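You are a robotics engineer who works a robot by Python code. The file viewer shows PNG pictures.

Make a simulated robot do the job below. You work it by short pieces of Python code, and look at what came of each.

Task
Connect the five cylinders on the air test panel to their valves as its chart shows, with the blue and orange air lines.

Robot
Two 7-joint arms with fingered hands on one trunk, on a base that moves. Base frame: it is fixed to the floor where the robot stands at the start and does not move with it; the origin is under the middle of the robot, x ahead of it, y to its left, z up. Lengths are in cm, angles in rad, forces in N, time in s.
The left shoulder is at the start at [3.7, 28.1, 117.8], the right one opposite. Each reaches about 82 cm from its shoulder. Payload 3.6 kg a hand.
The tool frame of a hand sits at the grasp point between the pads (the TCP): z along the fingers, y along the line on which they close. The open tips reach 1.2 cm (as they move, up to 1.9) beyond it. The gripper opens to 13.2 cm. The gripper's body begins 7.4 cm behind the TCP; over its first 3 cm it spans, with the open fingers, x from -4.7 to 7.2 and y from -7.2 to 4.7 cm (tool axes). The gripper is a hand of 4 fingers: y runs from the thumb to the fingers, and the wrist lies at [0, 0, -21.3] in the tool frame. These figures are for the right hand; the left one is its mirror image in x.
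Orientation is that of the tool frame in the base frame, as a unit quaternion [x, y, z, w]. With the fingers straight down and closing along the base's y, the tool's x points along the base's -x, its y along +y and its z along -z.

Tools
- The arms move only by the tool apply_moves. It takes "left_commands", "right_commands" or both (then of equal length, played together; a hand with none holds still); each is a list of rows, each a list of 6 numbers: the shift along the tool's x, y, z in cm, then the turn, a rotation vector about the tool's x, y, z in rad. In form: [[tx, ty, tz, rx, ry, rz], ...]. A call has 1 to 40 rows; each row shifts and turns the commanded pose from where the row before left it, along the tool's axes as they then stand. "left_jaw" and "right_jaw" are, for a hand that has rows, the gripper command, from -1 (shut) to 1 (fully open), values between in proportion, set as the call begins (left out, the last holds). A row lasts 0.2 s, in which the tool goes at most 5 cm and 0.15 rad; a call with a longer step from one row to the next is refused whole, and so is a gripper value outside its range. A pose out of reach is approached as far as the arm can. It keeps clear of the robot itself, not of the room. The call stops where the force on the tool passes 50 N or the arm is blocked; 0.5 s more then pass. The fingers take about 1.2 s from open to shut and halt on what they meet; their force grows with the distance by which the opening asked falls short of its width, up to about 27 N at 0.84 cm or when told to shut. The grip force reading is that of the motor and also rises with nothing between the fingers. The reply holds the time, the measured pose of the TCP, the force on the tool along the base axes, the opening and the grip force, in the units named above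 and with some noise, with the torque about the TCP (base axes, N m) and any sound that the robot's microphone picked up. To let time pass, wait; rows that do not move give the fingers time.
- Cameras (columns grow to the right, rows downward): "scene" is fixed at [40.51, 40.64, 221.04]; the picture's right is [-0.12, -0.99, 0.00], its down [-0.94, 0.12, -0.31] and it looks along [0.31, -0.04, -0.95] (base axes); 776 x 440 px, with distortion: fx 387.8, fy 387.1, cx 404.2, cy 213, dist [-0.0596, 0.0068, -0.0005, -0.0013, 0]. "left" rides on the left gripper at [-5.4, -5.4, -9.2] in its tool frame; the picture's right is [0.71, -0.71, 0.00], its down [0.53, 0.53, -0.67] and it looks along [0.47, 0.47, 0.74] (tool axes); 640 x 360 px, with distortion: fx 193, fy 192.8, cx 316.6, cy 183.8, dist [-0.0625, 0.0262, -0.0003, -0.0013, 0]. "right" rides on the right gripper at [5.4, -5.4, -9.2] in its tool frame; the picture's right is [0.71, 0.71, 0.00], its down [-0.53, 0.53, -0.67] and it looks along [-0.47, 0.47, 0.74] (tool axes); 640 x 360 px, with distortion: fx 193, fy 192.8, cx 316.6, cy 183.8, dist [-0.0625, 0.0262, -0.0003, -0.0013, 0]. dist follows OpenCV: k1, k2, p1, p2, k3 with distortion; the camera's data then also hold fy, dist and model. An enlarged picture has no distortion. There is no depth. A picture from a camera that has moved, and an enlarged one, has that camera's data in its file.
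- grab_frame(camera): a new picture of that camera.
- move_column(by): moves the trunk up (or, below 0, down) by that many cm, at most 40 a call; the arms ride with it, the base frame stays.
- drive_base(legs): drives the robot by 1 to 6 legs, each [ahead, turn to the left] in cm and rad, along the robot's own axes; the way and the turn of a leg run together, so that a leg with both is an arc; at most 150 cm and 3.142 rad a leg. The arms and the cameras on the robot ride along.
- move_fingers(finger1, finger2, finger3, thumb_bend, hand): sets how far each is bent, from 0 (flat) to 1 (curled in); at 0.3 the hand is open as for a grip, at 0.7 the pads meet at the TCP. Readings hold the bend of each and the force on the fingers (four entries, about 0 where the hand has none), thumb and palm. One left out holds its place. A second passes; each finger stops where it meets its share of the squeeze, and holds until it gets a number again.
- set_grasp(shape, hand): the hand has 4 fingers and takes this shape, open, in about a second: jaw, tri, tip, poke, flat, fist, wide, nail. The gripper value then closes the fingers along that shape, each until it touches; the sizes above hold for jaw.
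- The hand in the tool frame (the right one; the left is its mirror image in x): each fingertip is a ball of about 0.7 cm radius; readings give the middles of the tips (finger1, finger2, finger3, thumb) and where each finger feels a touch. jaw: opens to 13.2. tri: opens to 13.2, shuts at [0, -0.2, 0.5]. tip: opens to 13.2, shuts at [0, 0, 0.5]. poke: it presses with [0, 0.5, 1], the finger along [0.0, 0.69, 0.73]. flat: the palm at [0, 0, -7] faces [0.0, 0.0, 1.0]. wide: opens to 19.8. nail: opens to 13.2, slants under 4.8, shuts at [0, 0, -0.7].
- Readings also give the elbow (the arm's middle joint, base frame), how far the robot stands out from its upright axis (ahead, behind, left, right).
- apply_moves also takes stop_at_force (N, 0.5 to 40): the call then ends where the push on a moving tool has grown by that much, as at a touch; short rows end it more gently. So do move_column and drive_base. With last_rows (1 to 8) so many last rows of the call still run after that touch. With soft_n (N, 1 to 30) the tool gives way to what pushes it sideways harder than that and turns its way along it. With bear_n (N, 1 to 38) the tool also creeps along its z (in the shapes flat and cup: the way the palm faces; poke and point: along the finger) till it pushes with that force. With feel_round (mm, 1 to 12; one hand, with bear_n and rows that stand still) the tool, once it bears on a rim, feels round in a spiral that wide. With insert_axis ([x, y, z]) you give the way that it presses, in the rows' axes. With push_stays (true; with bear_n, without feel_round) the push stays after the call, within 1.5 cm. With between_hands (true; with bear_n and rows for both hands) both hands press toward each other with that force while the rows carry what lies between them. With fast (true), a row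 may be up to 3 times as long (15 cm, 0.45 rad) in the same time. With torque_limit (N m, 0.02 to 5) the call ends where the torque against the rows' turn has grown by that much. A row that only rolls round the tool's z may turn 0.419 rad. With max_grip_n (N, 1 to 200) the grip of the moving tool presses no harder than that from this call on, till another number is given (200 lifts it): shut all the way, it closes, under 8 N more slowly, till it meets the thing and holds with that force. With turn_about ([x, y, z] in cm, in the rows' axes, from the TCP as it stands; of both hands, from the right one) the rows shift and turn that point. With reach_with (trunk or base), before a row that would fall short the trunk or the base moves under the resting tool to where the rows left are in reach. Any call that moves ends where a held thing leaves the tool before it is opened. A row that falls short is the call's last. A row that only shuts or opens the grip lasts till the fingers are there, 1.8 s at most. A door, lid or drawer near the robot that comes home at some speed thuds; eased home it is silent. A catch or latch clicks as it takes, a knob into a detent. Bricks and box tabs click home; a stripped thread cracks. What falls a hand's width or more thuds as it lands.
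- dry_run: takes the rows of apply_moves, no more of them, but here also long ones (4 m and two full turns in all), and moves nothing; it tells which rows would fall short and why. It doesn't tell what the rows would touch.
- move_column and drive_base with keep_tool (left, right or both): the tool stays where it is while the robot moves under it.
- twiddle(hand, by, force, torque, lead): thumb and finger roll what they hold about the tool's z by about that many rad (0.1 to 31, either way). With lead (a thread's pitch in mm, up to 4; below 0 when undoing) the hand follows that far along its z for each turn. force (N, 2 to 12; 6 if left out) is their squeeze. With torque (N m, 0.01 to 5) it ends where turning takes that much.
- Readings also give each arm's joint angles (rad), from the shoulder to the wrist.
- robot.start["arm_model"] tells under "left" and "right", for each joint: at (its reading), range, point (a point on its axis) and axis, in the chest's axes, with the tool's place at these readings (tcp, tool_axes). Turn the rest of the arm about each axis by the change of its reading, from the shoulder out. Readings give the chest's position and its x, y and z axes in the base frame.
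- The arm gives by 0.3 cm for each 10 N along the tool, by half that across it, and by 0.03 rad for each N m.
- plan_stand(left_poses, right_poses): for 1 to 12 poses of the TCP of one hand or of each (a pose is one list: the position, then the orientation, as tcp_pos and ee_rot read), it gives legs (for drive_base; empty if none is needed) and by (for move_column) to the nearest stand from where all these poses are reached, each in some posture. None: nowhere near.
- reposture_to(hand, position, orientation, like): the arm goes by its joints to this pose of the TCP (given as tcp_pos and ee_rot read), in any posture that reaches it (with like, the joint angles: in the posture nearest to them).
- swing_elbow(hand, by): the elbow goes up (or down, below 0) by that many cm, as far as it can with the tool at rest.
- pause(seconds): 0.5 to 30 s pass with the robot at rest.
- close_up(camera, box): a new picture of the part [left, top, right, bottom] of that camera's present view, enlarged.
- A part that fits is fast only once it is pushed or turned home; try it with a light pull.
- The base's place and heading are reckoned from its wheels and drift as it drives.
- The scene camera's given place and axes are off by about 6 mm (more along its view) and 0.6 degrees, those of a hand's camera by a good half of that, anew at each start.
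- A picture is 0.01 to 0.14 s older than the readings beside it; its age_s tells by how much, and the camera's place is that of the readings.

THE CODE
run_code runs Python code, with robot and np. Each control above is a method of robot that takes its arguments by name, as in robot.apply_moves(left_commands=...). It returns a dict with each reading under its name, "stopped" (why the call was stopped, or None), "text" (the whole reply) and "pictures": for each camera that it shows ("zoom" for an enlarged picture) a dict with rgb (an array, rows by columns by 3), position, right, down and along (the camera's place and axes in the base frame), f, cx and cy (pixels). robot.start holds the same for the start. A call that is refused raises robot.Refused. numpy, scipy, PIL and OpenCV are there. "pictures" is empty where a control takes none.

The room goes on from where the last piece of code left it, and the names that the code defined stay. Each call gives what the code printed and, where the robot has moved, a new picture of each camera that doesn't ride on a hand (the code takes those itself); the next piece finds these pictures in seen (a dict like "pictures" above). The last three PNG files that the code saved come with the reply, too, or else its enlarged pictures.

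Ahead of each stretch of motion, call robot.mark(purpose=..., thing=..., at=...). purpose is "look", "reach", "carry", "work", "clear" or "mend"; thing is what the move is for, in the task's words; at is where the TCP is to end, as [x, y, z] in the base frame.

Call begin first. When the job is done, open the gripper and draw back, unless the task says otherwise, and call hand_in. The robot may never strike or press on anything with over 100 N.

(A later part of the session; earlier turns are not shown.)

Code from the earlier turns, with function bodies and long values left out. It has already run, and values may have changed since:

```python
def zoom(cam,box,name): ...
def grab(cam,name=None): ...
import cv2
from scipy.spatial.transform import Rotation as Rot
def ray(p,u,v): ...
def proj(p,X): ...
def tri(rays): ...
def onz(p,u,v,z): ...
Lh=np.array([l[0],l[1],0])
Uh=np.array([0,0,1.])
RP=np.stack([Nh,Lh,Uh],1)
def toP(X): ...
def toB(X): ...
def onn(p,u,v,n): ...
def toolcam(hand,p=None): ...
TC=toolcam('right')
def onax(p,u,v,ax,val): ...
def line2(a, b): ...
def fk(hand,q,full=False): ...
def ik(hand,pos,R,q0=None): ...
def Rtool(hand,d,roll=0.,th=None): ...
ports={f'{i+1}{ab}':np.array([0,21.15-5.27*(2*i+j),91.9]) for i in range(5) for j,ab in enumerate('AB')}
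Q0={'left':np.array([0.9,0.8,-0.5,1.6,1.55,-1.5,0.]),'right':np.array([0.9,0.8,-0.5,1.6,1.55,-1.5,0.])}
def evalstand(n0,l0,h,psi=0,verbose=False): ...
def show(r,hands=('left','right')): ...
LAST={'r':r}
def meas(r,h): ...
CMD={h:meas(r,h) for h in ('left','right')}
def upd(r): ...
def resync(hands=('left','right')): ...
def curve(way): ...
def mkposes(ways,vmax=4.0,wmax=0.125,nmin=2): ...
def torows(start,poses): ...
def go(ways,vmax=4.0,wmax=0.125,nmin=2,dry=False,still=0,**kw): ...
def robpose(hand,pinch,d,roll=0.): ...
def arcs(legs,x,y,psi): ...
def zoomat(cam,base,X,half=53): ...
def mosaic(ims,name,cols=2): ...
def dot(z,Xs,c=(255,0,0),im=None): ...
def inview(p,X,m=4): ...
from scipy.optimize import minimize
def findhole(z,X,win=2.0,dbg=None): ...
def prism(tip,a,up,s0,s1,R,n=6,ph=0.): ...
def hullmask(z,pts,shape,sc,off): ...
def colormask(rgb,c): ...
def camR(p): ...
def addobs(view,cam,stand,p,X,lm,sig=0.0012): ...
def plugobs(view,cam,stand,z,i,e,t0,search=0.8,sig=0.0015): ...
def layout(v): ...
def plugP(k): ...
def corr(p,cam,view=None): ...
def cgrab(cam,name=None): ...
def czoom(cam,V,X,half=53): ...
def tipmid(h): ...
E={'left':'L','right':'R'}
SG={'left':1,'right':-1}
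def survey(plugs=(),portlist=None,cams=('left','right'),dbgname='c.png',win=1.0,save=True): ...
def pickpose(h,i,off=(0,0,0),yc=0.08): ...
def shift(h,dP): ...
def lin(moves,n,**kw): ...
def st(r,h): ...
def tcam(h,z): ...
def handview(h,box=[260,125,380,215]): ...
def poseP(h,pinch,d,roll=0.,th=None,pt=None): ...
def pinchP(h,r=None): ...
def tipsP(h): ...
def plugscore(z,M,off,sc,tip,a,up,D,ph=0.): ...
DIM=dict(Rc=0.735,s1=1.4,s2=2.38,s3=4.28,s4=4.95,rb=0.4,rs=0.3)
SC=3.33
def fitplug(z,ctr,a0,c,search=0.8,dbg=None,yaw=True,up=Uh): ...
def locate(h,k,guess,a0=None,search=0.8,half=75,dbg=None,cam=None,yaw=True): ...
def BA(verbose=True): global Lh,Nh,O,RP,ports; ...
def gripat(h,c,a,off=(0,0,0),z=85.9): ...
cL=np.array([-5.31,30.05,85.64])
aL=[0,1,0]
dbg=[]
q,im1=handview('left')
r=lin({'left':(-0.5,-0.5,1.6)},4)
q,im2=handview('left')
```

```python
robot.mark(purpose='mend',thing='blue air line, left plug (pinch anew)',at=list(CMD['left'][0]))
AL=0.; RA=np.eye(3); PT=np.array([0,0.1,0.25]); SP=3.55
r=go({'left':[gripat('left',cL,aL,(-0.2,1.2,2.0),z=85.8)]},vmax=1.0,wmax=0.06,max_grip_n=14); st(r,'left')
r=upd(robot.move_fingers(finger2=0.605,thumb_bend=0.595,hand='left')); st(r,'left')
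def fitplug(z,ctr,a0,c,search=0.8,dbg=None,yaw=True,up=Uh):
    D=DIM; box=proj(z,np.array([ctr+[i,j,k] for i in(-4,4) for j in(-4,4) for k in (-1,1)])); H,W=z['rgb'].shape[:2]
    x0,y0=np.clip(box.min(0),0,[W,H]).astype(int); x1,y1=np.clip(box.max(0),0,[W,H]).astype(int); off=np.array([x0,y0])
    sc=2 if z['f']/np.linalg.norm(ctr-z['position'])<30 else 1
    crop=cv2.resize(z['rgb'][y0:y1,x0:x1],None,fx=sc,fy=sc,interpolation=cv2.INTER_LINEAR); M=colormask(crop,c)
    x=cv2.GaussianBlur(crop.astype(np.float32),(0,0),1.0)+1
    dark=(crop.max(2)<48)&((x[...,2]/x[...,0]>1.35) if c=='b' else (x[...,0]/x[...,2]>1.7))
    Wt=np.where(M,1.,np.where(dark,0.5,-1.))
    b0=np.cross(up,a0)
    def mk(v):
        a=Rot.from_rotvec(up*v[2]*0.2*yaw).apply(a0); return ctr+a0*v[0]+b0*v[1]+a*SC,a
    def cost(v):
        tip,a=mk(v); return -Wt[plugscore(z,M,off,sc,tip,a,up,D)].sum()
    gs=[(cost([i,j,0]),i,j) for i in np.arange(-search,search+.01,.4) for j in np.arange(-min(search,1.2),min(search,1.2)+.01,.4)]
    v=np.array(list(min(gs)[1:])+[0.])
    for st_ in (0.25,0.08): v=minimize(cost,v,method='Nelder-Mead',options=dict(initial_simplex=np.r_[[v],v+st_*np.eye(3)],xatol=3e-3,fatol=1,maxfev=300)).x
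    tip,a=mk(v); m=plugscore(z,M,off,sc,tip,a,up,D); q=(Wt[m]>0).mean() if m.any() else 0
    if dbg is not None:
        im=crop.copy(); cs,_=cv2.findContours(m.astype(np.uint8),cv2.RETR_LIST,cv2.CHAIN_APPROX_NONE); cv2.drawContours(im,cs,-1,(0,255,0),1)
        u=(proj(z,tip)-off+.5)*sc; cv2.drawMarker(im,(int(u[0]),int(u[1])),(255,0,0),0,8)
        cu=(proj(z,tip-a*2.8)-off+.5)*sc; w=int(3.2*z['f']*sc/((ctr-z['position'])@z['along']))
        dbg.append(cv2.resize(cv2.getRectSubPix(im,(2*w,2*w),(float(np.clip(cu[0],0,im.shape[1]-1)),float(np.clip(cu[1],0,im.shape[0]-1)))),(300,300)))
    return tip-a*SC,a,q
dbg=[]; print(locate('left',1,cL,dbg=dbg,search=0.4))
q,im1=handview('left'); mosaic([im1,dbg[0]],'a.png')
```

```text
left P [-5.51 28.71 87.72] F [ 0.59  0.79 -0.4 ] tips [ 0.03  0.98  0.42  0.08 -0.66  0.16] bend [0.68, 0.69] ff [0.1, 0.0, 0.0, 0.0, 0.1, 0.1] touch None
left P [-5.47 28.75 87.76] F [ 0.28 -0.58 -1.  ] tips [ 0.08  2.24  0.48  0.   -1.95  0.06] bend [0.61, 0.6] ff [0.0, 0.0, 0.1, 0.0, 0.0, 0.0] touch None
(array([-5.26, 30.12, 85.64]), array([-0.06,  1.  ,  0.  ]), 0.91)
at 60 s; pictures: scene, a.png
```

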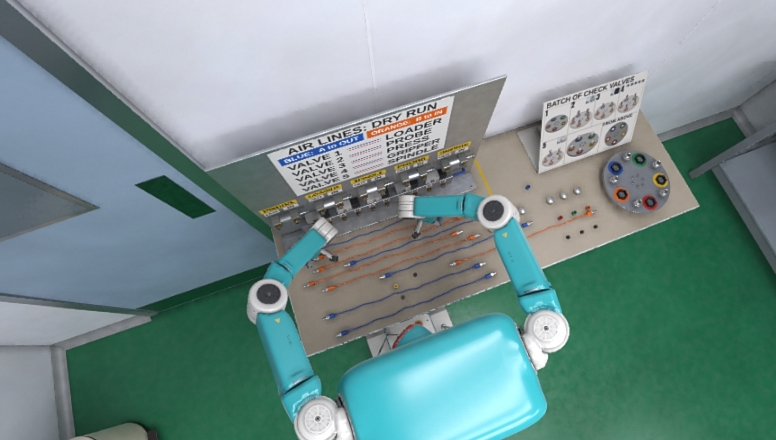

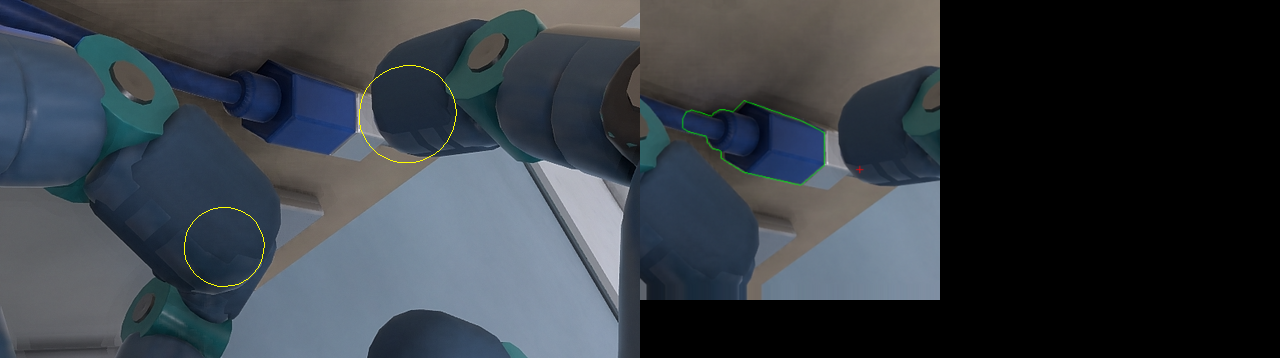

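```python
TH=np.radians(29); cL=np.array([-5.28,30.1,85.64]); aL=[-0.03,1,0]
def gz(h,c,a,back,z=85.8):
    p,R=gripat(h,c,a,z=z); return (p-R[:,2]*back,R)
robot.mark(purpose='reach',thing='blue air line, left plug',at=list(gz('left',cL,aL,0)[0]))
r=go({'left':[gz('left',cL,aL,1.2),gz('left',cL,aL,0.4)]},vmax=0.7,wmax=0.05); st(r,'left'); print(tipsP('left'))
r=go({'left':[gz('left',cL,aL,-0.2)]},vmax=0.15,stop_at_force=3); st(r,'left'); print(tipsP('left'),r['stopped'])
q,im1=handview('left'); mosaic([im1],'a.png',1)
```

```text
left P [-5.29 29.79 86.02] F [ 0.05 -0.22  0.5 ] tips [-0.01  2.38  0.54  0.   -1.95  0.17] bend [0.6, 0.6] ff [0.1, 0.4, 0.0, 0.0, 0.0, 0.0] touch [None, [-0.38, 2.29, 1.36], None, None]
[[-5.27 26.47 87.74]
 [-2.99 29.89 85.89]
 [-5.35 30.06 89.7 ]
 [-7.32 29.59 86.22]]
!! left stopped stopped in row 5 (left hand): the force on the tool changed by as much as was asked; the commanded pose now lies on the row's line, as far along as the tool got err 0.4851183435570686 0.005754448572959264
left P [-5.36 29.81 86.07] F [-0.32 -0.95  3.2 ] tips [-0.07  2.26  0.54  0.   -1.95  0.17] bend [0.6, 0.6] ff [0.0, 2.3, 0.0, 0.0, 0.1, 0.1] touch [None, [-0.35, 2.22, 1.34], None, None]
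[[-5.36 26.58 87.65]
 [-3.2  29.95 85.79]
 [-5.44 30.16 89.62]
 [-7.4  29.7  86.14]] stopped in row 5 (left hand): the force on the tool changed by as much as was asked; the commanded pose now lies on the row's line, as far along as the tool got
at 63 s; pictures: scene, a.png
```

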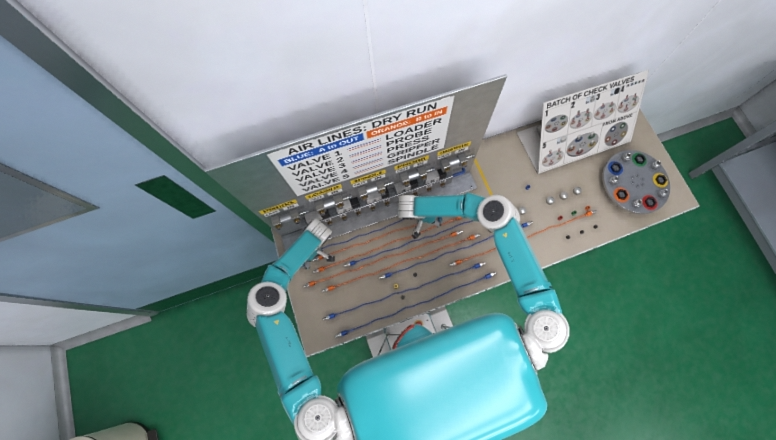

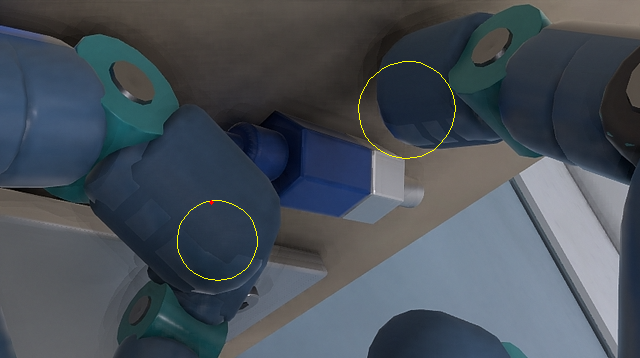

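```python
def turned(h,axisP,ang,ptP,dP=(0,0,0)):
    p,R=CMD[h]; Q=Rot.from_rotvec(RP@np.array(axisP,float)*ang).as_matrix(); c=toB(ptP)
    return (c+Q@(p-c)+RP@np.array(dP,float),Q@R)
tp=tipsP('left')
r=go({'left':[turned('left',[0,1,0],-np.radians(5.5),tp[1],(0,0,0.03))]},wmax=0.025); st(r,'left'); print(tipsP('left'))
```

```text
left P [-5.2  29.87 85.72] F [-0.08  0.53  1.3 ] tips [ 0.06  2.39  0.56 -0.01 -1.83 -0.05] bend [0.6, 0.59] ff [0.1, 1.9, 0.0, 0.0, 0.0, 0.1] touch [None, [-0.38, 2.28, 1.27], None, None]
[[-5.53 26.58 87.46]
 [-3.08 30.08 85.88]
 [-5.8  30.16 89.42]
 [-7.31 29.59 85.96]]
at 65 s; pictures: scene
```

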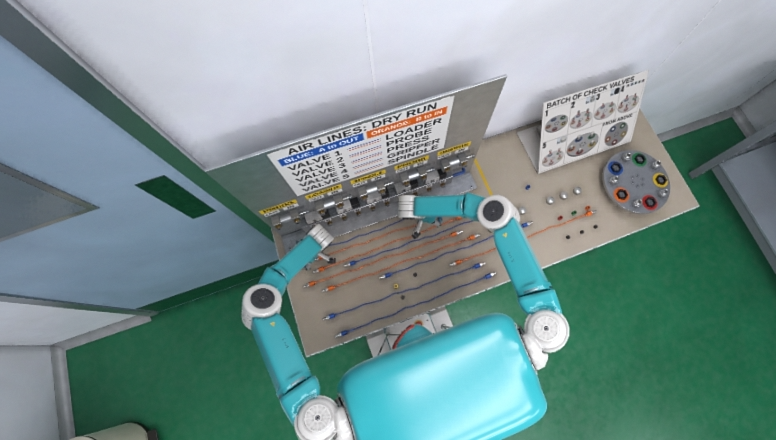

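```python
tp=tipsP('left')
r=go({'left':[turned('left',[0,1,0],-np.radians(3),tp[1],(0,0,0.0))]},wmax=0.025); st(r,'left'); print(tipsP('left'))
q,im1=handview('left'); mosaic([im1],'a.png',1)
```

```text
left P [-5.23 29.78 85.77] F [ 0.52 -0.43  3.2 ] tips [-0.01  2.24  0.58 -0.03 -1.82 -0.08] bend [0.6, 0.59] ff [0.0, 1.4, 0.0, 0.0, 1.8, 0.0] touch [None, [-0.33, 2.16, 1.25], None, [-0.39, -1.56, 0.72]]
[[-5.61 26.58 87.33]
 [-3.22 30.03 85.8 ]
 [-5.98 30.16 89.27]
 [-7.3  29.56 85.76]]
at 66 s; pictures: scene, a.png
```

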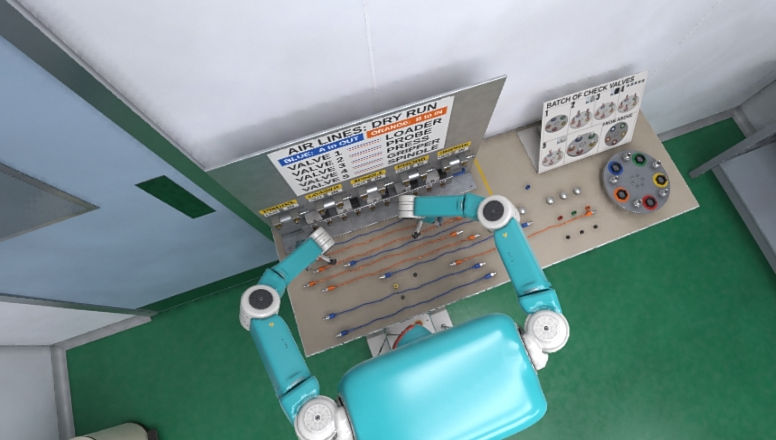

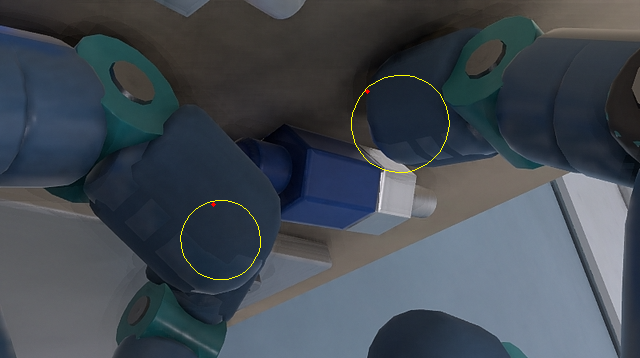

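```python
r=upd(robot.move_fingers(finger2=0.66,thumb_bend=0.65,hand='left')); st(r,'left'); print(tipsP('left'))
q,im1=handview('left'); mosaic([im1],'a.png',1)
```

```text
left P [-5.26 29.86 85.93] F [ 0.09 -0.94  5.6 ] tips [-0.04  1.59  0.6   0.02 -1.33  0.06] bend [0.64, 0.64] ff [0.1, 4.3, 0.0, 0.0, 1.3, 0.0] touch [None, [-0.36, 1.44, 1.32], None, [-0.49, -1.07, 0.88]]
[[-5.61 26.58 87.33]
 [-3.85 29.99 85.67]
 [-5.98 30.16 89.27]
 [-6.81 29.69 85.73]]
at 68 s; pictures: scene, a.png
```

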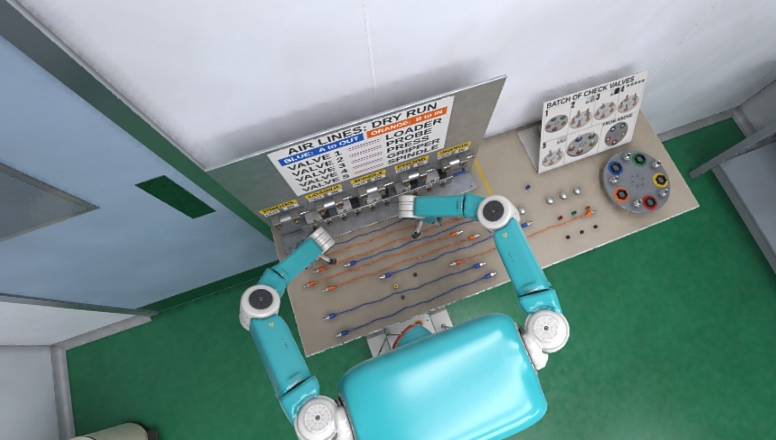

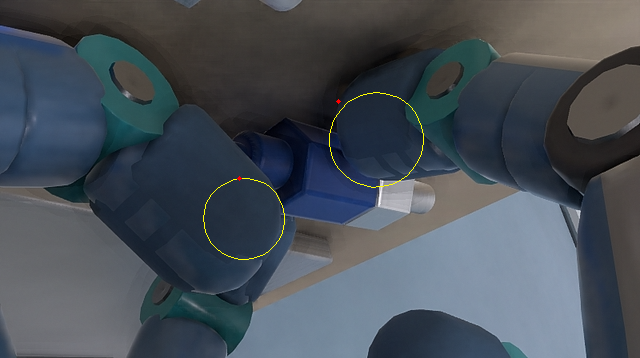

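```python
r=upd(robot.move_fingers(finger2=0.69,thumb_bend=0.675,hand='left')); st(r,'left'); print(tipsP('left'))
q,im1=handview('left'); mosaic([im1],'a.png',1)
```

```text
left P [-5.11 29.7  85.97] F [ 1.34 -0.41  5.1 ] tips [-0.02  1.63  0.71 -0.07 -0.54 -0.24] bend [0.64, 0.66] ff [0.1, 6.9, 0.0, 0.1, 1.6, 0.0] touch [None, [-0.32, 1.44, 1.31], None, [-0.05, -0.29, 0.32]]
[[-5.61 26.58 87.33]
 [-3.8  30.06 85.6 ]
 [-5.98 30.16 89.27]
 [-6.05 29.49 86.07]]
at 69 s; pictures: scene, a.png
```

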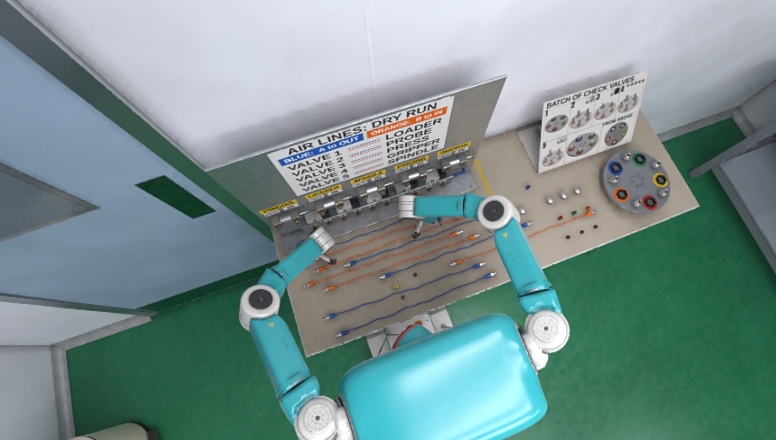

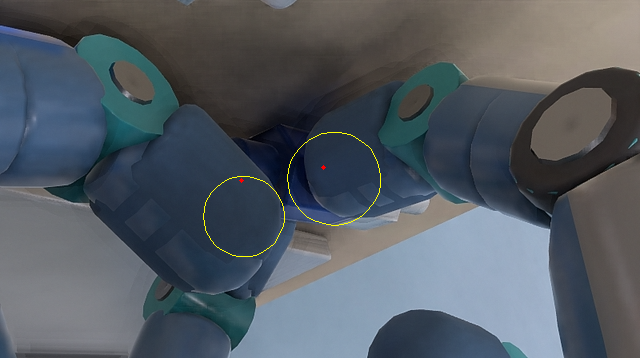

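```python
TH=np.radians(45)
def Rtool(hand,d,roll=0.,th=None):
    th=TH if th is None else th
    d=np.array(d,float); d/=np.linalg.norm(d); up=np.array([0,0,1.]); up=up-d*(up@d); up/=np.linalg.norm(up)
    up=Rot.from_rotvec(d*roll).apply(up)
    z=d*np.sin(th)-up*np.cos(th); u=d*np.cos(th)+up*np.sin(th); v=np.cross(z,u)
    x,y=((-u+v),(-u-v)) if hand=='right' else ((u+v),(-u+v))
    return np.stack([x/np.sqrt(2),y/np.sqrt(2),z],1)
PTS={'right':np.array([1.0,1.0,0.55]),'left':np.array([-1.0,1.0,0.55])}
def poseP(h,pinch,d,roll=0.,th=None,pt=None):
    R=RP@Rtool(h,d,roll,th); pt=PTS[h] if pt is None else pt
    return (toB(pinch)-R@pt,R)
def pinchP(h,r=None):
    p,R=meas(r or LAST['r'],h); return toP(p+R@PTS[h])
def ikB(h,pose,q0=None,dz=0):
    r=LAST['r']; C=np.array(r['chest position'])+[0,0,dz]; A=np.array(r['chest axes']).T
    q,e,m=ik(h,A.T@(pose[0]-C),A.T@pose[1],np.array(r[h+'_joint angles']) if q0 is None else q0)
    return q,e,m,[toP(C+A@x) for x in fk(h,q,True)[2]]
for i in (1,3,4,7,10):
    for h in E:
        q,e,m,pts=ikB(h,poseP(h,plugP((i,E[h])),[0,SG[h],0])); print(i,h,round(e,2),round(m,2),q,'elbow',pts[3],'wrist',pts[5])
for h,ks in (('left',('PRESS_OUT','1A','2A','SPINDLE_IN','4B')),('right',('GRIPPER_IN','5B','3A','LOADER_OUT','LOADER_IN'))):
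    for k in ks:
        q,e,m,pts=ikB(h,poseP(h,ports[k]-[2.2,0,0],[1,0,0]),Q0[h]); print(k,h,round(e,2),round(m,2),q,'elbow',pts[3])
# view of a held plug from the right hand camera
R=Rtool('right',[1,0,0]); d=R.T@[1,0,0]
print('plug px',proj(TC,np.array([PTS['right']+d*s for s in (-1.3,0,1.3,2.2,3.6,6)])))
print('thumb px',proj(TC,np.array([[0,-2.2,0.2],[0,-3.3,-1.5],[0,-4.8,-3.6]])),'f1',proj(TC,np.array([[2.0,0,0.55],[3.1,0,-1.35],[4.6,0,-3.55]])))
```

```text
1 left 0.0 0.43 [ 1.32  0.33 -1.86  0.91  1.26 -1.57  0.19] elbow [-23.88  29.75 118.46] wrist [ -5.43  14.59 102.09]
1 right 0.0 0.41 [ 1.32  0.25 -1.87  0.83  1.28 -1.59  0.19] elbow [-23.87 -25.02 117.94] wrist [ -5.32  -9.43 102.1 ]
3 left 0.0 0.42 [ 1.41  0.31 -1.98  1.21  1.4  -1.59  0.49] elbow [-23.23  28.41 120.94] wrist [-12.02   9.51 102.09]
3 right 0.0 0.44 [ 1.36  0.5  -1.95  1.31  1.28 -1.57  0.44] elbow [-23.45 -32.35 121.22] wrist [-10.98 -14.55 102.1 ]
4 left 0.0 0.3 [ 1.39  0.01 -1.9   0.92  1.44 -1.71  0.47] elbow [-25.43  19.51 118.12] wrist [-13.71  -1.55 102.09]
4 right 0.0 0.46 [ 1.26  0.82 -1.89  1.53  1.08 -1.54  0.4 ] elbow [-26.92 -42.19 121.78] wrist [-13.71 -25.58 102.1 ]
7 left 0.0 0.13 [ 1.41 -0.28 -1.9   0.81  1.55 -1.78  0.61] elbow [-29.63  11.79 117.18] wrist [-21.95 -11.69 102.09]
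7 right 0.0 0.48 [ 1.05  1.18 -1.78  1.82  0.83 -1.53  0.38] elbow [-35.07 -51.66 122.38] wrist [-21.85 -35.79 102.1 ]
10 left 0.0 0.43 [ 1.46  0.24 -2.13  1.99  1.47 -1.54  1.32] elbow [-23.23  26.09 121.51] wrist [-35.39   8.39 102.09]
10 right 0.0 0.37 [ 1.36  0.56 -2.17  2.15  1.22 -1.6   1.25] elbow [-23.96 -34.68 121.26] wrist [-34.32 -15.61 102.1 ]
PRESS_OUT left 0.0 0.54 [ 1.06  1.17 -1.12  1.98  0.71 -1.12 -1.13] elbow [-34.27  53.02 124.11]
1A left 0.0 0.74 [ 0.85  0.76 -1.11  1.77  0.33 -1.18 -1.06] elbow [-31.77  45.41 112.36]
2A left 0.0 0.72 [ 1.03  0.51 -1.29  1.62  0.34 -1.28 -0.9 ] elbow [-27.06  37.09 113.38]
SPINDLE_IN left 0.0 0.63 [ 1.65  0.23 -1.56  1.38  0.86 -1.29 -0.67] elbow [-22.99  23.01 128.63]
4B left 0.89 0.0 [ 1.43 -0.4  -1.57  0.42  0.73 -0.98 -0.87] elbow [-32.07   8.31 118.05]
GRIPPER_IN right 0.0 0.55 [ 0.99  1.28 -1.08  1.97  0.76 -1.02 -1.21] elbow [-36.72 -53.15 124.9 ]
5B right 0.0 0.7 [ 0.75  0.93 -1.04  1.81  0.38 -1.06 -1.14] elbow [-34.92 -48.16 113.58]
3A right 0.0 0.69 [ 1.21  0.29 -1.45  1.41  0.43 -1.28 -0.75] elbow [-24.47 -26.85 116.05]
LOADER_OUT right 0.0 0.27 [ 1.71 -0.13 -1.53  0.87  0.94 -1.22 -0.81] elbow [-26.85 -10.4  126.98]
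LOADER_IN right 0.0 0.51 [ 1.68  0.1  -1.57  1.22  0.9  -1.27 -0.69] elbow [-23.8  -17.02 128.5 ]
plug px [[355.06 180.19]
 [338.65 170.81]
 [323.92 162.42]
 [314.58 157.11]
 [301.3  149.58]
 [281.56 138.42]]
thumb px [[289.5  153.23]
 [268.21 158.95]
 [224.12 167.86]] f1 [[340.44 152.03]
 [361.01 159.61]
 [403.39 170.09]]
at 69 s; pictures: none, as the robot has not moved
```

```python
robot.mark(purpose='mend',thing='blue air line, left plug (change to a pinch of fingers 1 and 2)',at=list(toB([-7,26,90])))
r=upd(robot.move_fingers(finger2=0.6,thumb_bend=0.58,hand='left'))
SP=3.6
def gripat(h,c,a,off=(0,0,0),z=85.75,pt=None):
    a=np.array([a[0],a[1],0.]); a/=np.linalg.norm(a); p=np.array(c,float)-a*(SP-SC); p[2]=z
    return poseP(h,p+np.array([off[0],0,off[2]])-a*off[1],a,pt=pt)
w1=shift('left',(-0.6,-1.0,2.2))
r=go({'left':[w1,gripat('left',cL,[0,1,0],(-1.0,2.8,3.2))]},vmax=2.0,wmax=0.11,max_grip_n=200)
r=upd(robot.move_fingers(finger1=0.59,finger2=0.59,finger3=0.61,hand='left'))
def st(r,h): print(h,'P',pinchP(h,r),'F',np.array(r[h+'_contact_force'])@RP,'tips',r[h+'_fingertips'],'bend',r[h+'_bend'],'ff',r[h+'_finger forces'],'touch',r.get(h+'_touch'))
st(r,'left')
def handview(h,box=[260,120,380,210]):
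    z=robot.close_up(camera=h,box=box)['pictures']['zoom']; q=tcam(h,z); im=z['rgb'].copy(); r=LAST['r']
    for t in np.array(r[h+'_fingertips'])[[0,1]]:
        w=t-q['position']; w/=np.linalg.norm(w); e1=np.cross(w,[0,0,1.]); e1/=np.linalg.norm(e1); e2=np.cross(w,e1)
        an=np.linspace(0,2*np.pi,40); uv=proj(q,t+0.7*(np.outer(np.cos(an),e1)+np.outer(np.sin(an),e2)))
        cv2.polylines(im,[uv.astype(np.int32)],True,(255,255,0),1)
    for t in (r.get(h+'_touch') or []):
        if t is not None: dot(q,np.array(t),im=im)
    return q,im
q,im1=handview('left',[220,100,440,250]); mosaic([im1,grab('left')['rgb']],'a.png')
```

```text
left P [-6.1  27.21 88.95] F [0.04 0.61 0.2 ] tips [[-0.79, -0.07, -1.53], [-0.02, 2.45, 0.62], [0.53, -0.01, -1.9], [-0.05, -2.67, 0.39]] bend [0.78, 0.59, 0.81, 0.57] ff [0.0, 0.1, 0.0, 0.1, 0.0, 0.1] touch None
at 75 s; pictures: scene, a.png
```

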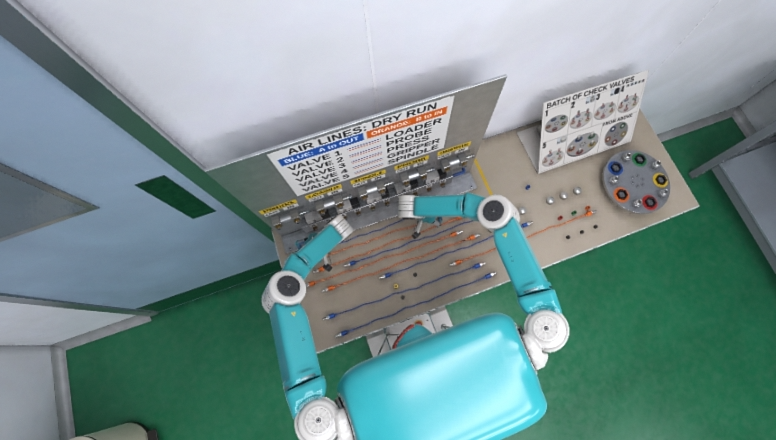

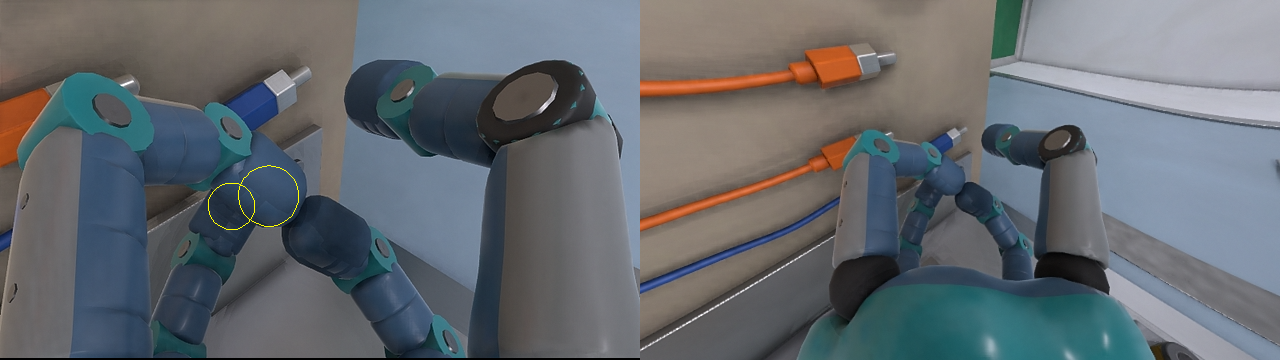

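```python
r=upd(robot.pause(seconds=1.0)); st(r,'left')
q,im1=handview('left',[220,100,440,250]); mosaic([im1],'a.png',1)
```

```text
left P [-6.11 27.21 88.94] F [-0.17 -0.27 -0.5 ] tips [[-1.65, 0.03, -0.2], [-0.02, 2.45, 0.62], [1.18, 0.02, -0.39], [-0.05, -2.77, 0.55]] bend [0.68, 0.59, 0.71, 0.58] ff [0.0, 0.1, 0.0, 0.0, 0.0, 0.0] touch None
at 76 s; pictures: scene, a.png
```

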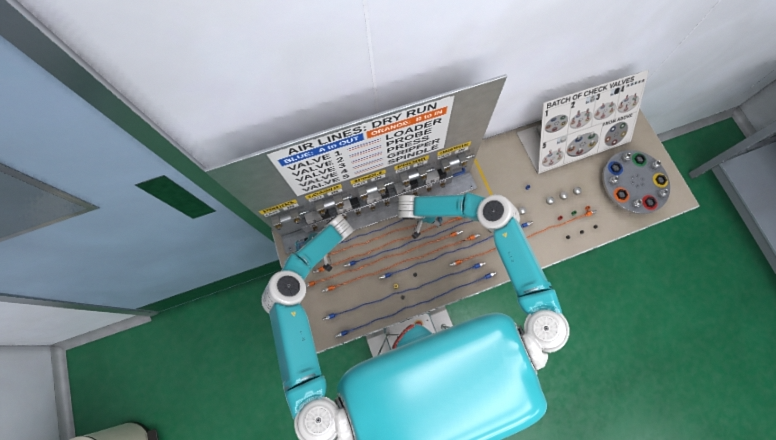

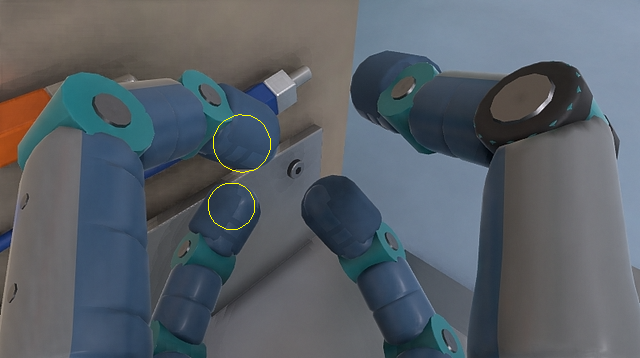

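```python
V=cgrab('left'); z=czoom('left',V,toB(cL+[0,1.2,0]),40)
def drawplug(z,ctr,a,im=None,c=(0,255,0),up=Uh):
    im=z['rgb'].copy() if im is None else im; tip=ctr+a*SC
    for s0,s1,R,n in ((0,DIM['s1'],0.29,12),(DIM['s1'],DIM['s2'],DIM['Rc'],6),(DIM['s2'],DIM['s3'],DIM['Rc'],6),(DIM['s3'],DIM['s4'],0.4,12)):
        h=cv2.convexHull(np.round(proj(z,prism(tip,a,up,s0,s1,R,n))).astype(np.int32)); cv2.polylines(im,[h],True,c,1)
    return im
mosaic([z['rgb'],drawplug(z,toB(cL),Lh)],'a.png')
```

```text
at 76 s; pictures: a.png
```

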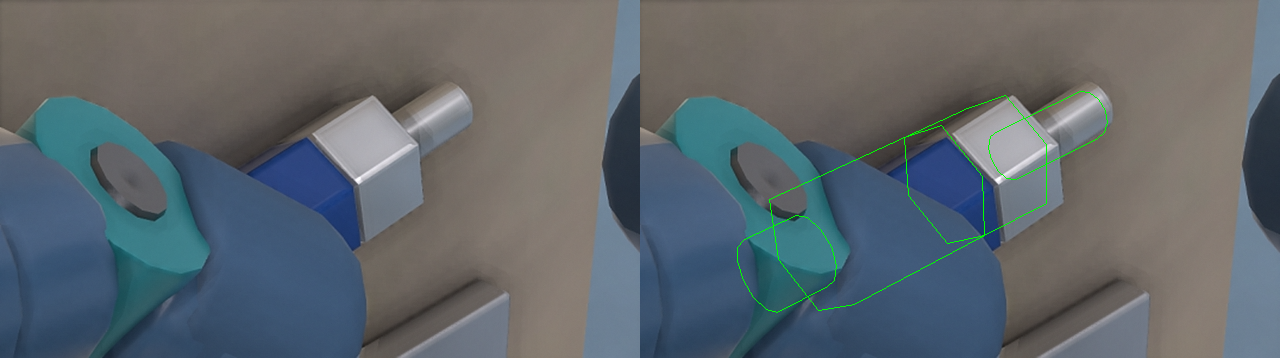

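```python
cL=np.array([-5.2,30.2,85.64]); aL=[-0.05,1,0]
PTO={'right':np.array([1.22,1.22,0.55]),'left':np.array([-1.22,1.22,0.55])}
robot.mark(purpose='reach',thing='blue air line, left plug',at=list(gripat('left',cL,aL)[0]))
r=go({'left':[gripat('left',cL,aL,(-0.1,1.7,2.0),pt=PTO['left'])]},vmax=0.5,wmax=0.03); st(r,'left')
```

```text
left P [-5.1  28.39 87.89] F [ 0.38  0.32 -0.6 ] tips [[-2.47, 0.06, 0.45], [-0.02, 2.45, 0.62], [2.08, 0.01, 0.5], [-0.05, -2.77, 0.55]] bend [0.59, 0.59, 0.61, 0.58] ff [0.1, 0.0, 0.1, 0.0, 0.1, 0.0] touch None
at 77 s; pictures: scene
```

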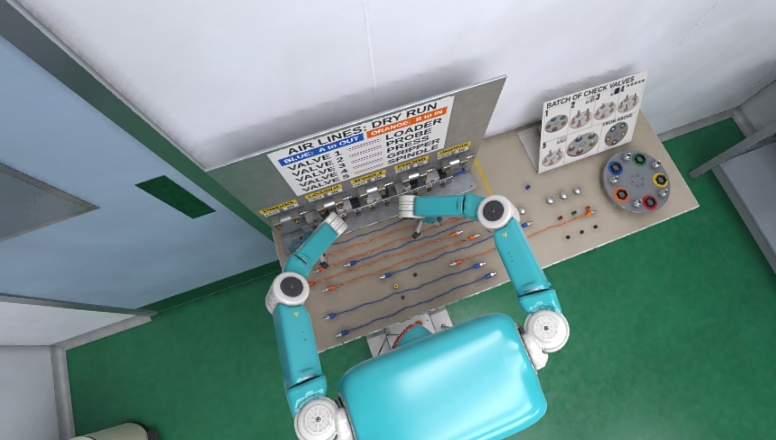

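```python
r=go({'left':[gripat('left',cL,aL,(0,0.8,1.0),pt=PTO['left']),gripat('left',cL,aL,(0,0.25,0.35),pt=PTO['left'])]},vmax=0.6,stop_at_force=3); st(r,'left')
if not r['stopped']:
    r=lin({'left':(0,0,-0.7)},7,stop_at_force=3); st(r,'left'); print(r['stopped'])
print(tipsP('left'))
q,im1=handview('left'); mosaic([im1],'a.png',1)
```

```text
left P [-5.   29.98 86.32] F [0.99 0.28 3.  ] tips [[-2.47, 0.06, 0.45], [0.03, 2.52, 0.5], [2.08, 0.01, 0.5], [-0.05, -2.77, 0.55]] bend [0.59, 0.59, 0.61, 0.58] ff [0.1, 2.3, 0.0, 0.0, 0.0, 0.0] touch [None, [-0.46, 4.22, -0.2], None, None]
left P [-4.98 29.98 86.33] F [-0.66  0.26  4.  ] tips [[-2.47, 0.06, 0.45], [-0.04, 2.68, 0.72], [2.08, 0.01, 0.5], [-0.05, -2.77, 0.55]] bend [0.59, 0.58, 0.61, 0.58] ff [0.1, 4.5, 0.1, 0.0, 0.0, 0.0] touch [None, [-0.41, 4.21, -0.16], None, None]
stopped in row 4 (left hand): the force on the tool changed by as much as was asked; the commanded pose now lies on the row's line, as far along as the tool got
[[-6.67 29.57 86.13]
 [-3.11 29.82 85.86]
 [-3.6  32.05 88.4 ]
 [-7.09 32.26 88.68]]
at 80 s; pictures: scene, a.png
```

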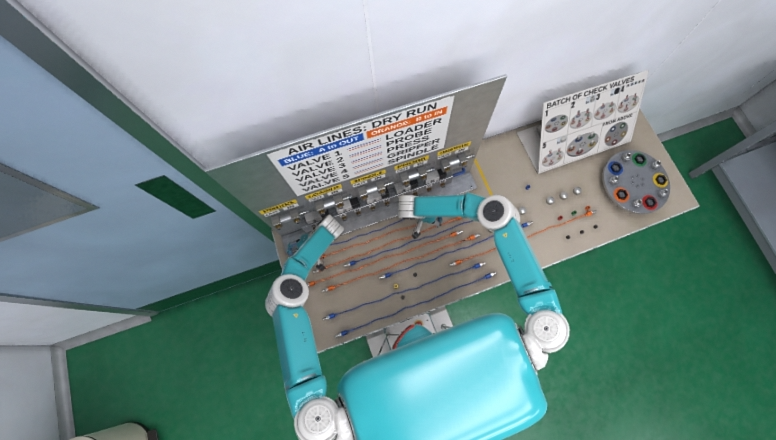

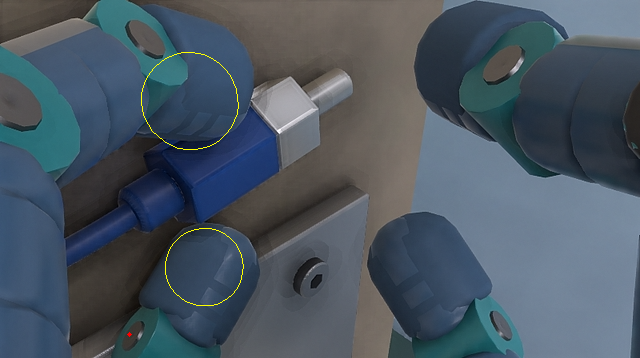

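```python
r=lin({'left':(-0.6,0,0.12)},3); st(r,'left')
r=lin({'left':(0,0,-0.8)},8,stop_at_force=3); st(r,'left'); print(r['stopped'])
print(tipsP('left'))
q,im1=handview('left'); mosaic([im1],'a.png',1)
```

```text
left P [-5.67 30.02 86.41] F [-0.37  0.6   1.2 ] tips [[-2.47, 0.06, 0.45], [-0.05, 2.56, 0.52], [2.08, 0.01, 0.5], [-0.05, -2.77, 0.55]] bend [0.59, 0.59, 0.61, 0.58] ff [0.0, 0.1, 0.1, 0.1, 0.1, 0.0] touch None
left P [-5.69 29.9  86.03] F [-0.53 -0.08  3.5 ] tips [[-2.57, 0.1, 0.53], [0.04, 2.54, 0.63], [2.08, 0.01, 0.5], [-0.05, -2.77, 0.55]] bend [0.59, 0.58, 0.61, 0.58] ff [1.4, 2.1, 0.0, 0.0, 0.0, 0.0] touch [[-3.11, 0.31, 1.01], [-0.47, 3.08, 1.01], None, None]
stopped in row 8 (left hand): the force on the tool changed by as much as was asked; the commanded pose now lies on the row's line, as far along as the tool got
[[-7.42 29.47 85.71]
 [-3.86 29.79 85.72]
 [-4.3  31.96 88.1 ]
 [-7.78 32.17 88.39]]
at 83 s; pictures: scene, a.png
```

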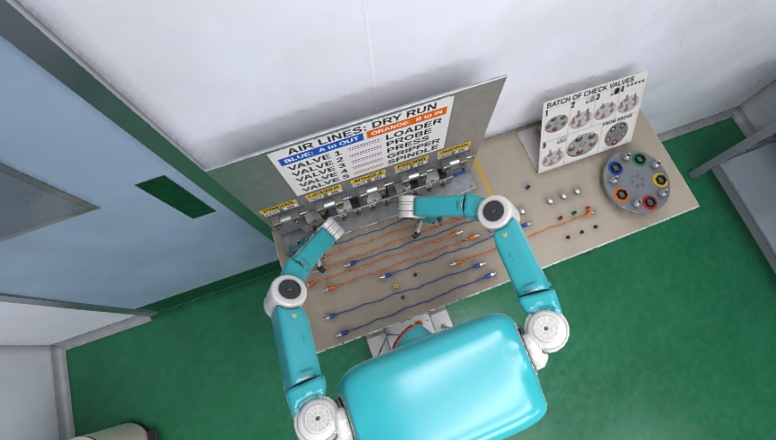

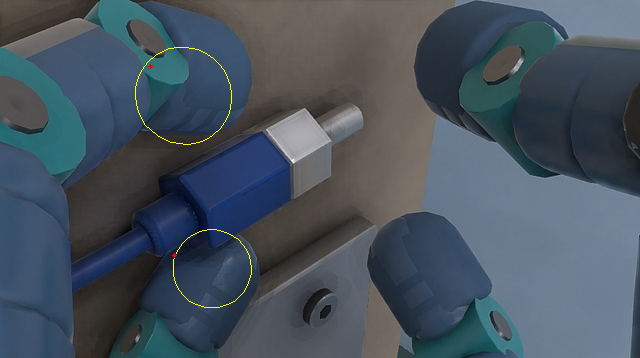

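```python
r=upd(robot.move_fingers(finger1=0.66,finger2=0.66,hand='left')); st(r,'left')
q,im1=handview('left'); mosaic([im1],'a.png',1)
```

```text
left P [-5.63 29.92 86.1 ] F [ 0.01 -0.41  1.3 ] tips [[-1.9, -0.01, 0.82], [0.04, 1.37, 0.46], [2.08, 0.01, 0.5], [0.06, -2.81, 0.48]] bend [0.61, 0.66, 0.61, 0.58] ff [2.5, 1.8, 0.0, 0.0, 0.0, 0.1] touch [[-1.65, 0.37, 1.1], [-0.47, 1.03, 0.51], None, None]
at 85 s; pictures: scene, a.png
```

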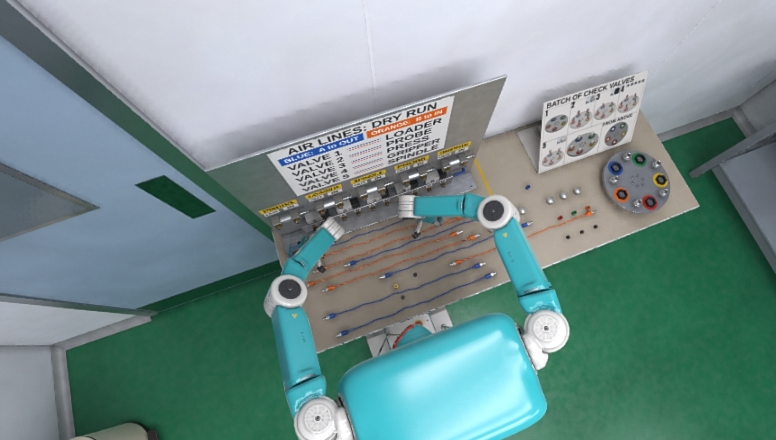

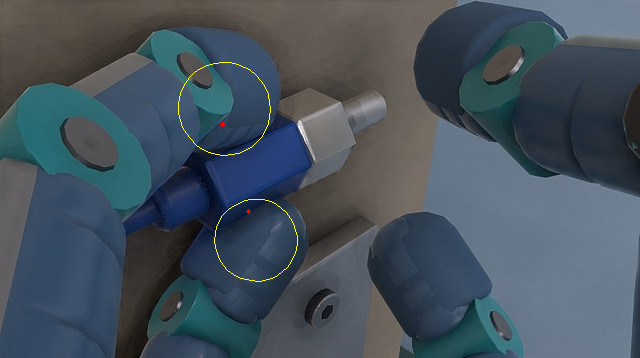

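```python
robot.mark(purpose='carry',thing='blue air line, left plug',at=list(shift('left',(-0.3,-0.6,1.2))[0]))
r=lin({'left':(-0.3,-0.6,1.2)},3); st(r,'left')
q,im1=handview('left')
r=upd(robot.move_fingers(finger1=0.69,hand='left')); st(r,'left')
q,im2=handview('left'); mosaic([im1,im2],'a.png')
```

```text
left P [-5.96 29.37 87.12] F [ 0.58 -0.14 -0.7 ] tips [[-1.9, 0.0, 0.98], [0.04, 0.99, 0.46], [2.08, 0.01, 0.5], [0.06, -2.81, 0.48]] bend [0.6, 0.69, 0.61, 0.58] ff [3.1, 3.1, 0.1, 0.1, 0.1, 0.0] touch [[-1.65, 0.2, 0.93], [-0.3, 0.82, 0.61], None, None]
left P [-5.97 29.41 87.14] F [ 0.2   0.88 -0.9 ] tips [[-0.36, 0.01, 0.29], [-0.06, 1.45, 0.61], [2.08, 0.01, 0.5], [0.06, -2.81, 0.48]] bend [0.72, 0.65, 0.61, 0.58] ff [0.1, 0.1, 0.1, 0.0, 0.1, 0.1] touch None
at 87 s; pictures: scene, a.png
```

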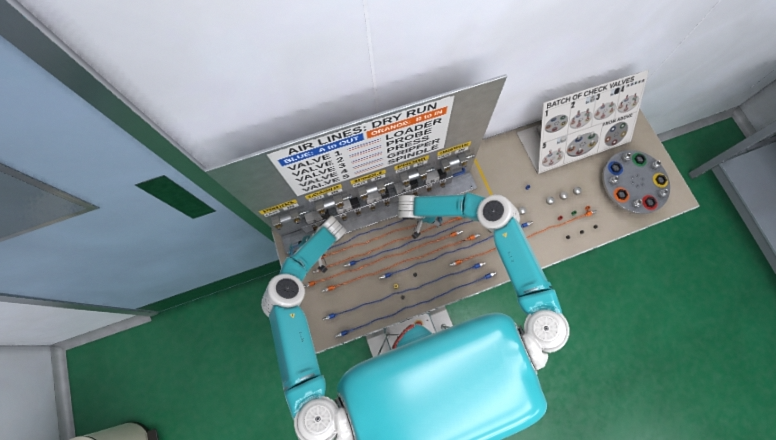

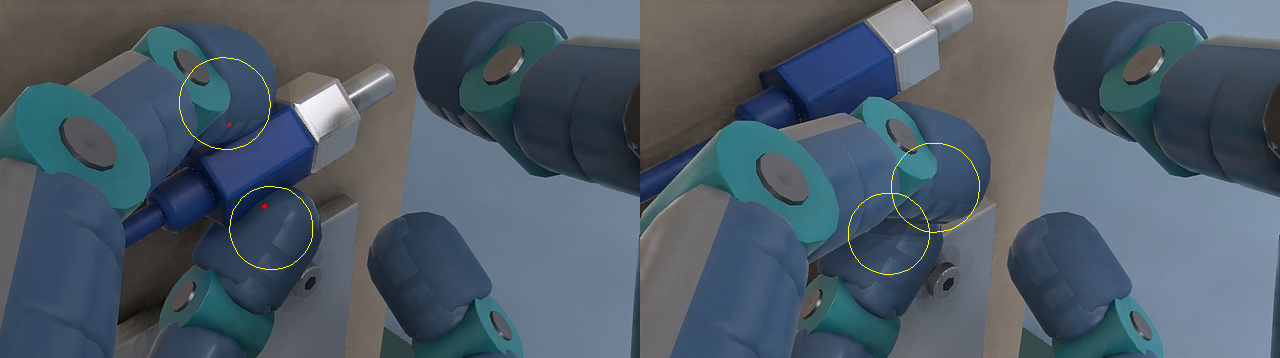

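```python
dbg=[]; cL,aL,qq=locate('left',1,np.array([-6.2,30.2,85.64]),dbg=dbg,search=1.2); print(cL,aL,qq); mosaic(dbg,'b.png',1)
def Rnail(h,a):
    a=np.array([a[0],a[1],0.]); a/=np.linalg.norm(a); z=np.array([0,0,-1.]); x=a*SG[h]
    return np.stack([x,np.cross(z,x),z],1)
SN=2.0; ZT=84.97
def nailpose(h,c,a,hz,off=(0,0,0)):
    """hz: height of the TCP over the table"""
    a=np.array([a[0],a[1],0.]); a/=np.linalg.norm(a); p=np.array(c,float)+a*(SC-SN)+np.array(off); p[2]=ZT+hz
    return (toB(p),RP@Rnail(h,a))
tg=nailpose('left',cL,aL,7,(-5,0,0))
robot.mark(purpose='mend',thing='blue air line, left plug (change to the nail pinch)',at=list(tg[0]))
r=go({'left':[shift('left',(-1.5,-1,3)),tg]},vmax=2.5,wmax=0.12)
r=upd(robot.set_grasp(shape='nail',hand='left')); st(r,'left'); print(r['left_grip_width'])
```

```text
[-7.16 30.33 85.64] [-0.02  1.    0.  ] 0.71
left P [-11.13  30.69  91.28] F [-0.4  0.5  0.2] tips [[-9.1, -0.04, -0.5], [0.07, 7.11, 0.64], [8.91, 0.03, -0.32], [-0.09, -7.05, 0.56]] bend [0.12, 0.31, 0.14, 0.32] ff [0.1, 0.0, 0.0, 0.0, 0.1, 0.0] touch None
12.44
at 91 s; pictures: scene, b.png
```

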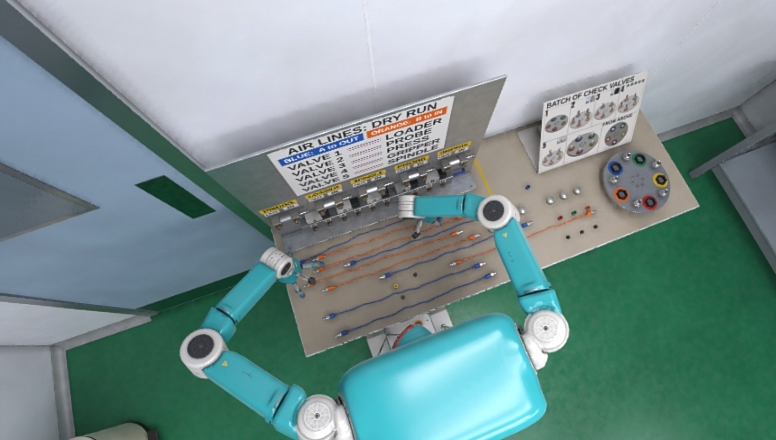

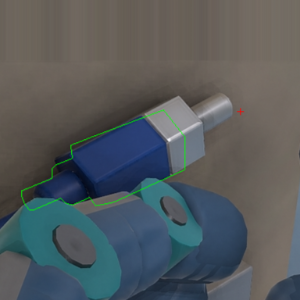

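```python
cL=np.array([-6.9,30.1,85.64]); aL=np.array([0,1.,0])
tg=nailpose('left',cL,aL,3.2,(-0.5,0,0))
robot.mark(purpose='reach',thing='blue air line, left plug',at=list(nailpose('left',cL,aL,0.4)[0]))
def jaw(w): return float(np.clip(w/13.2*2-1,-1,1))
r=go({'left':[nailpose('left',cL,aL,5.5,(-4,0,0)),tg]},vmax=0.9,left_jaw=jaw(2.6)); st(r,'left'); print(r['left_grip_width'])
V=cgrab('left'); z=czoom('left',V,toB(cL),70)
mosaic([V['rgb'],drawplug(z,toB(cL),Lh)],'a.png')
```

```text
left P [-6.56 30.58 87.6 ] F [-0.2  -0.88  0.3 ] tips [[-9.18, -0.06, -0.57], [-0.04, 1.91, -0.69], [9.61, 0.05, -1.03], [0.02, -2.14, -0.65]] bend [0.08, 0.67, 0.06, 0.55] ff [0.1, 0.0, 0.0, 0.1, 0.0, 0.0] touch None
2.81
at 93 s; pictures: scene, a.png
```

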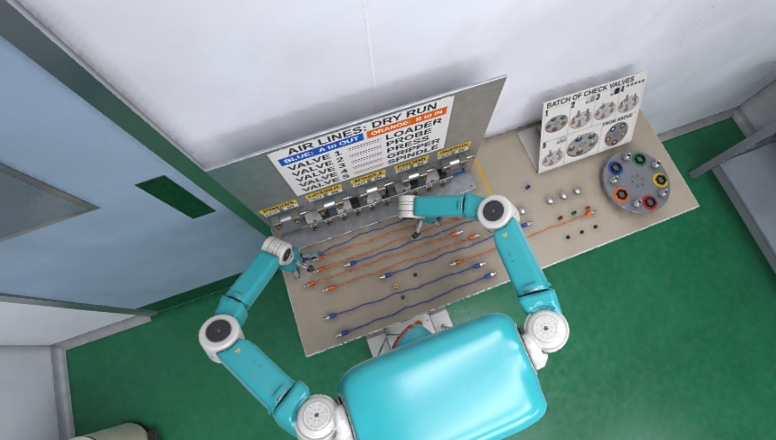

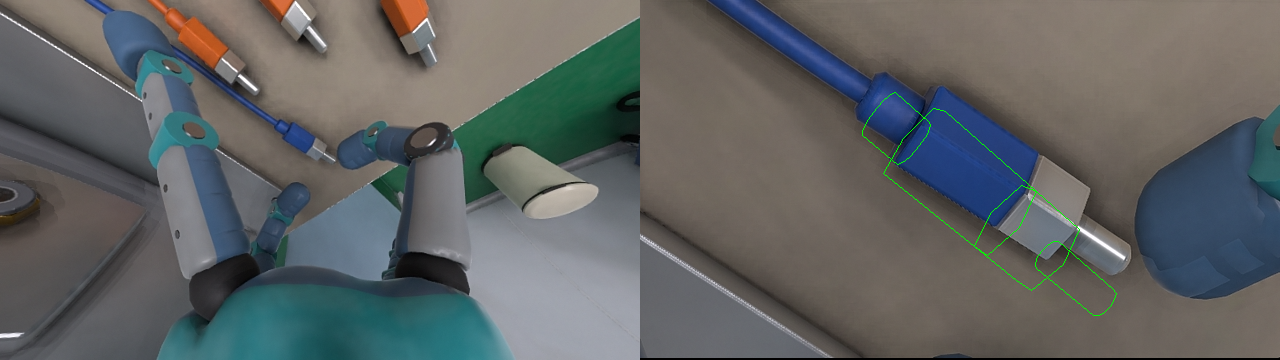

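```python
dbg=[]; cL,aL,qq=locate('left',1,np.array([-7.3,30.1,85.64]),a0=[-0.1,0.995,0],dbg=dbg,search=0.4); print(cL,aL,qq)
mosaic([drawplug(z,toB(cL),RP@aL),dbg[0]],'a.png')
```

```text
[-7.26 29.78 85.64] [-0.14  0.99  0.  ] 0.94
at 93 s; pictures: a.png
```

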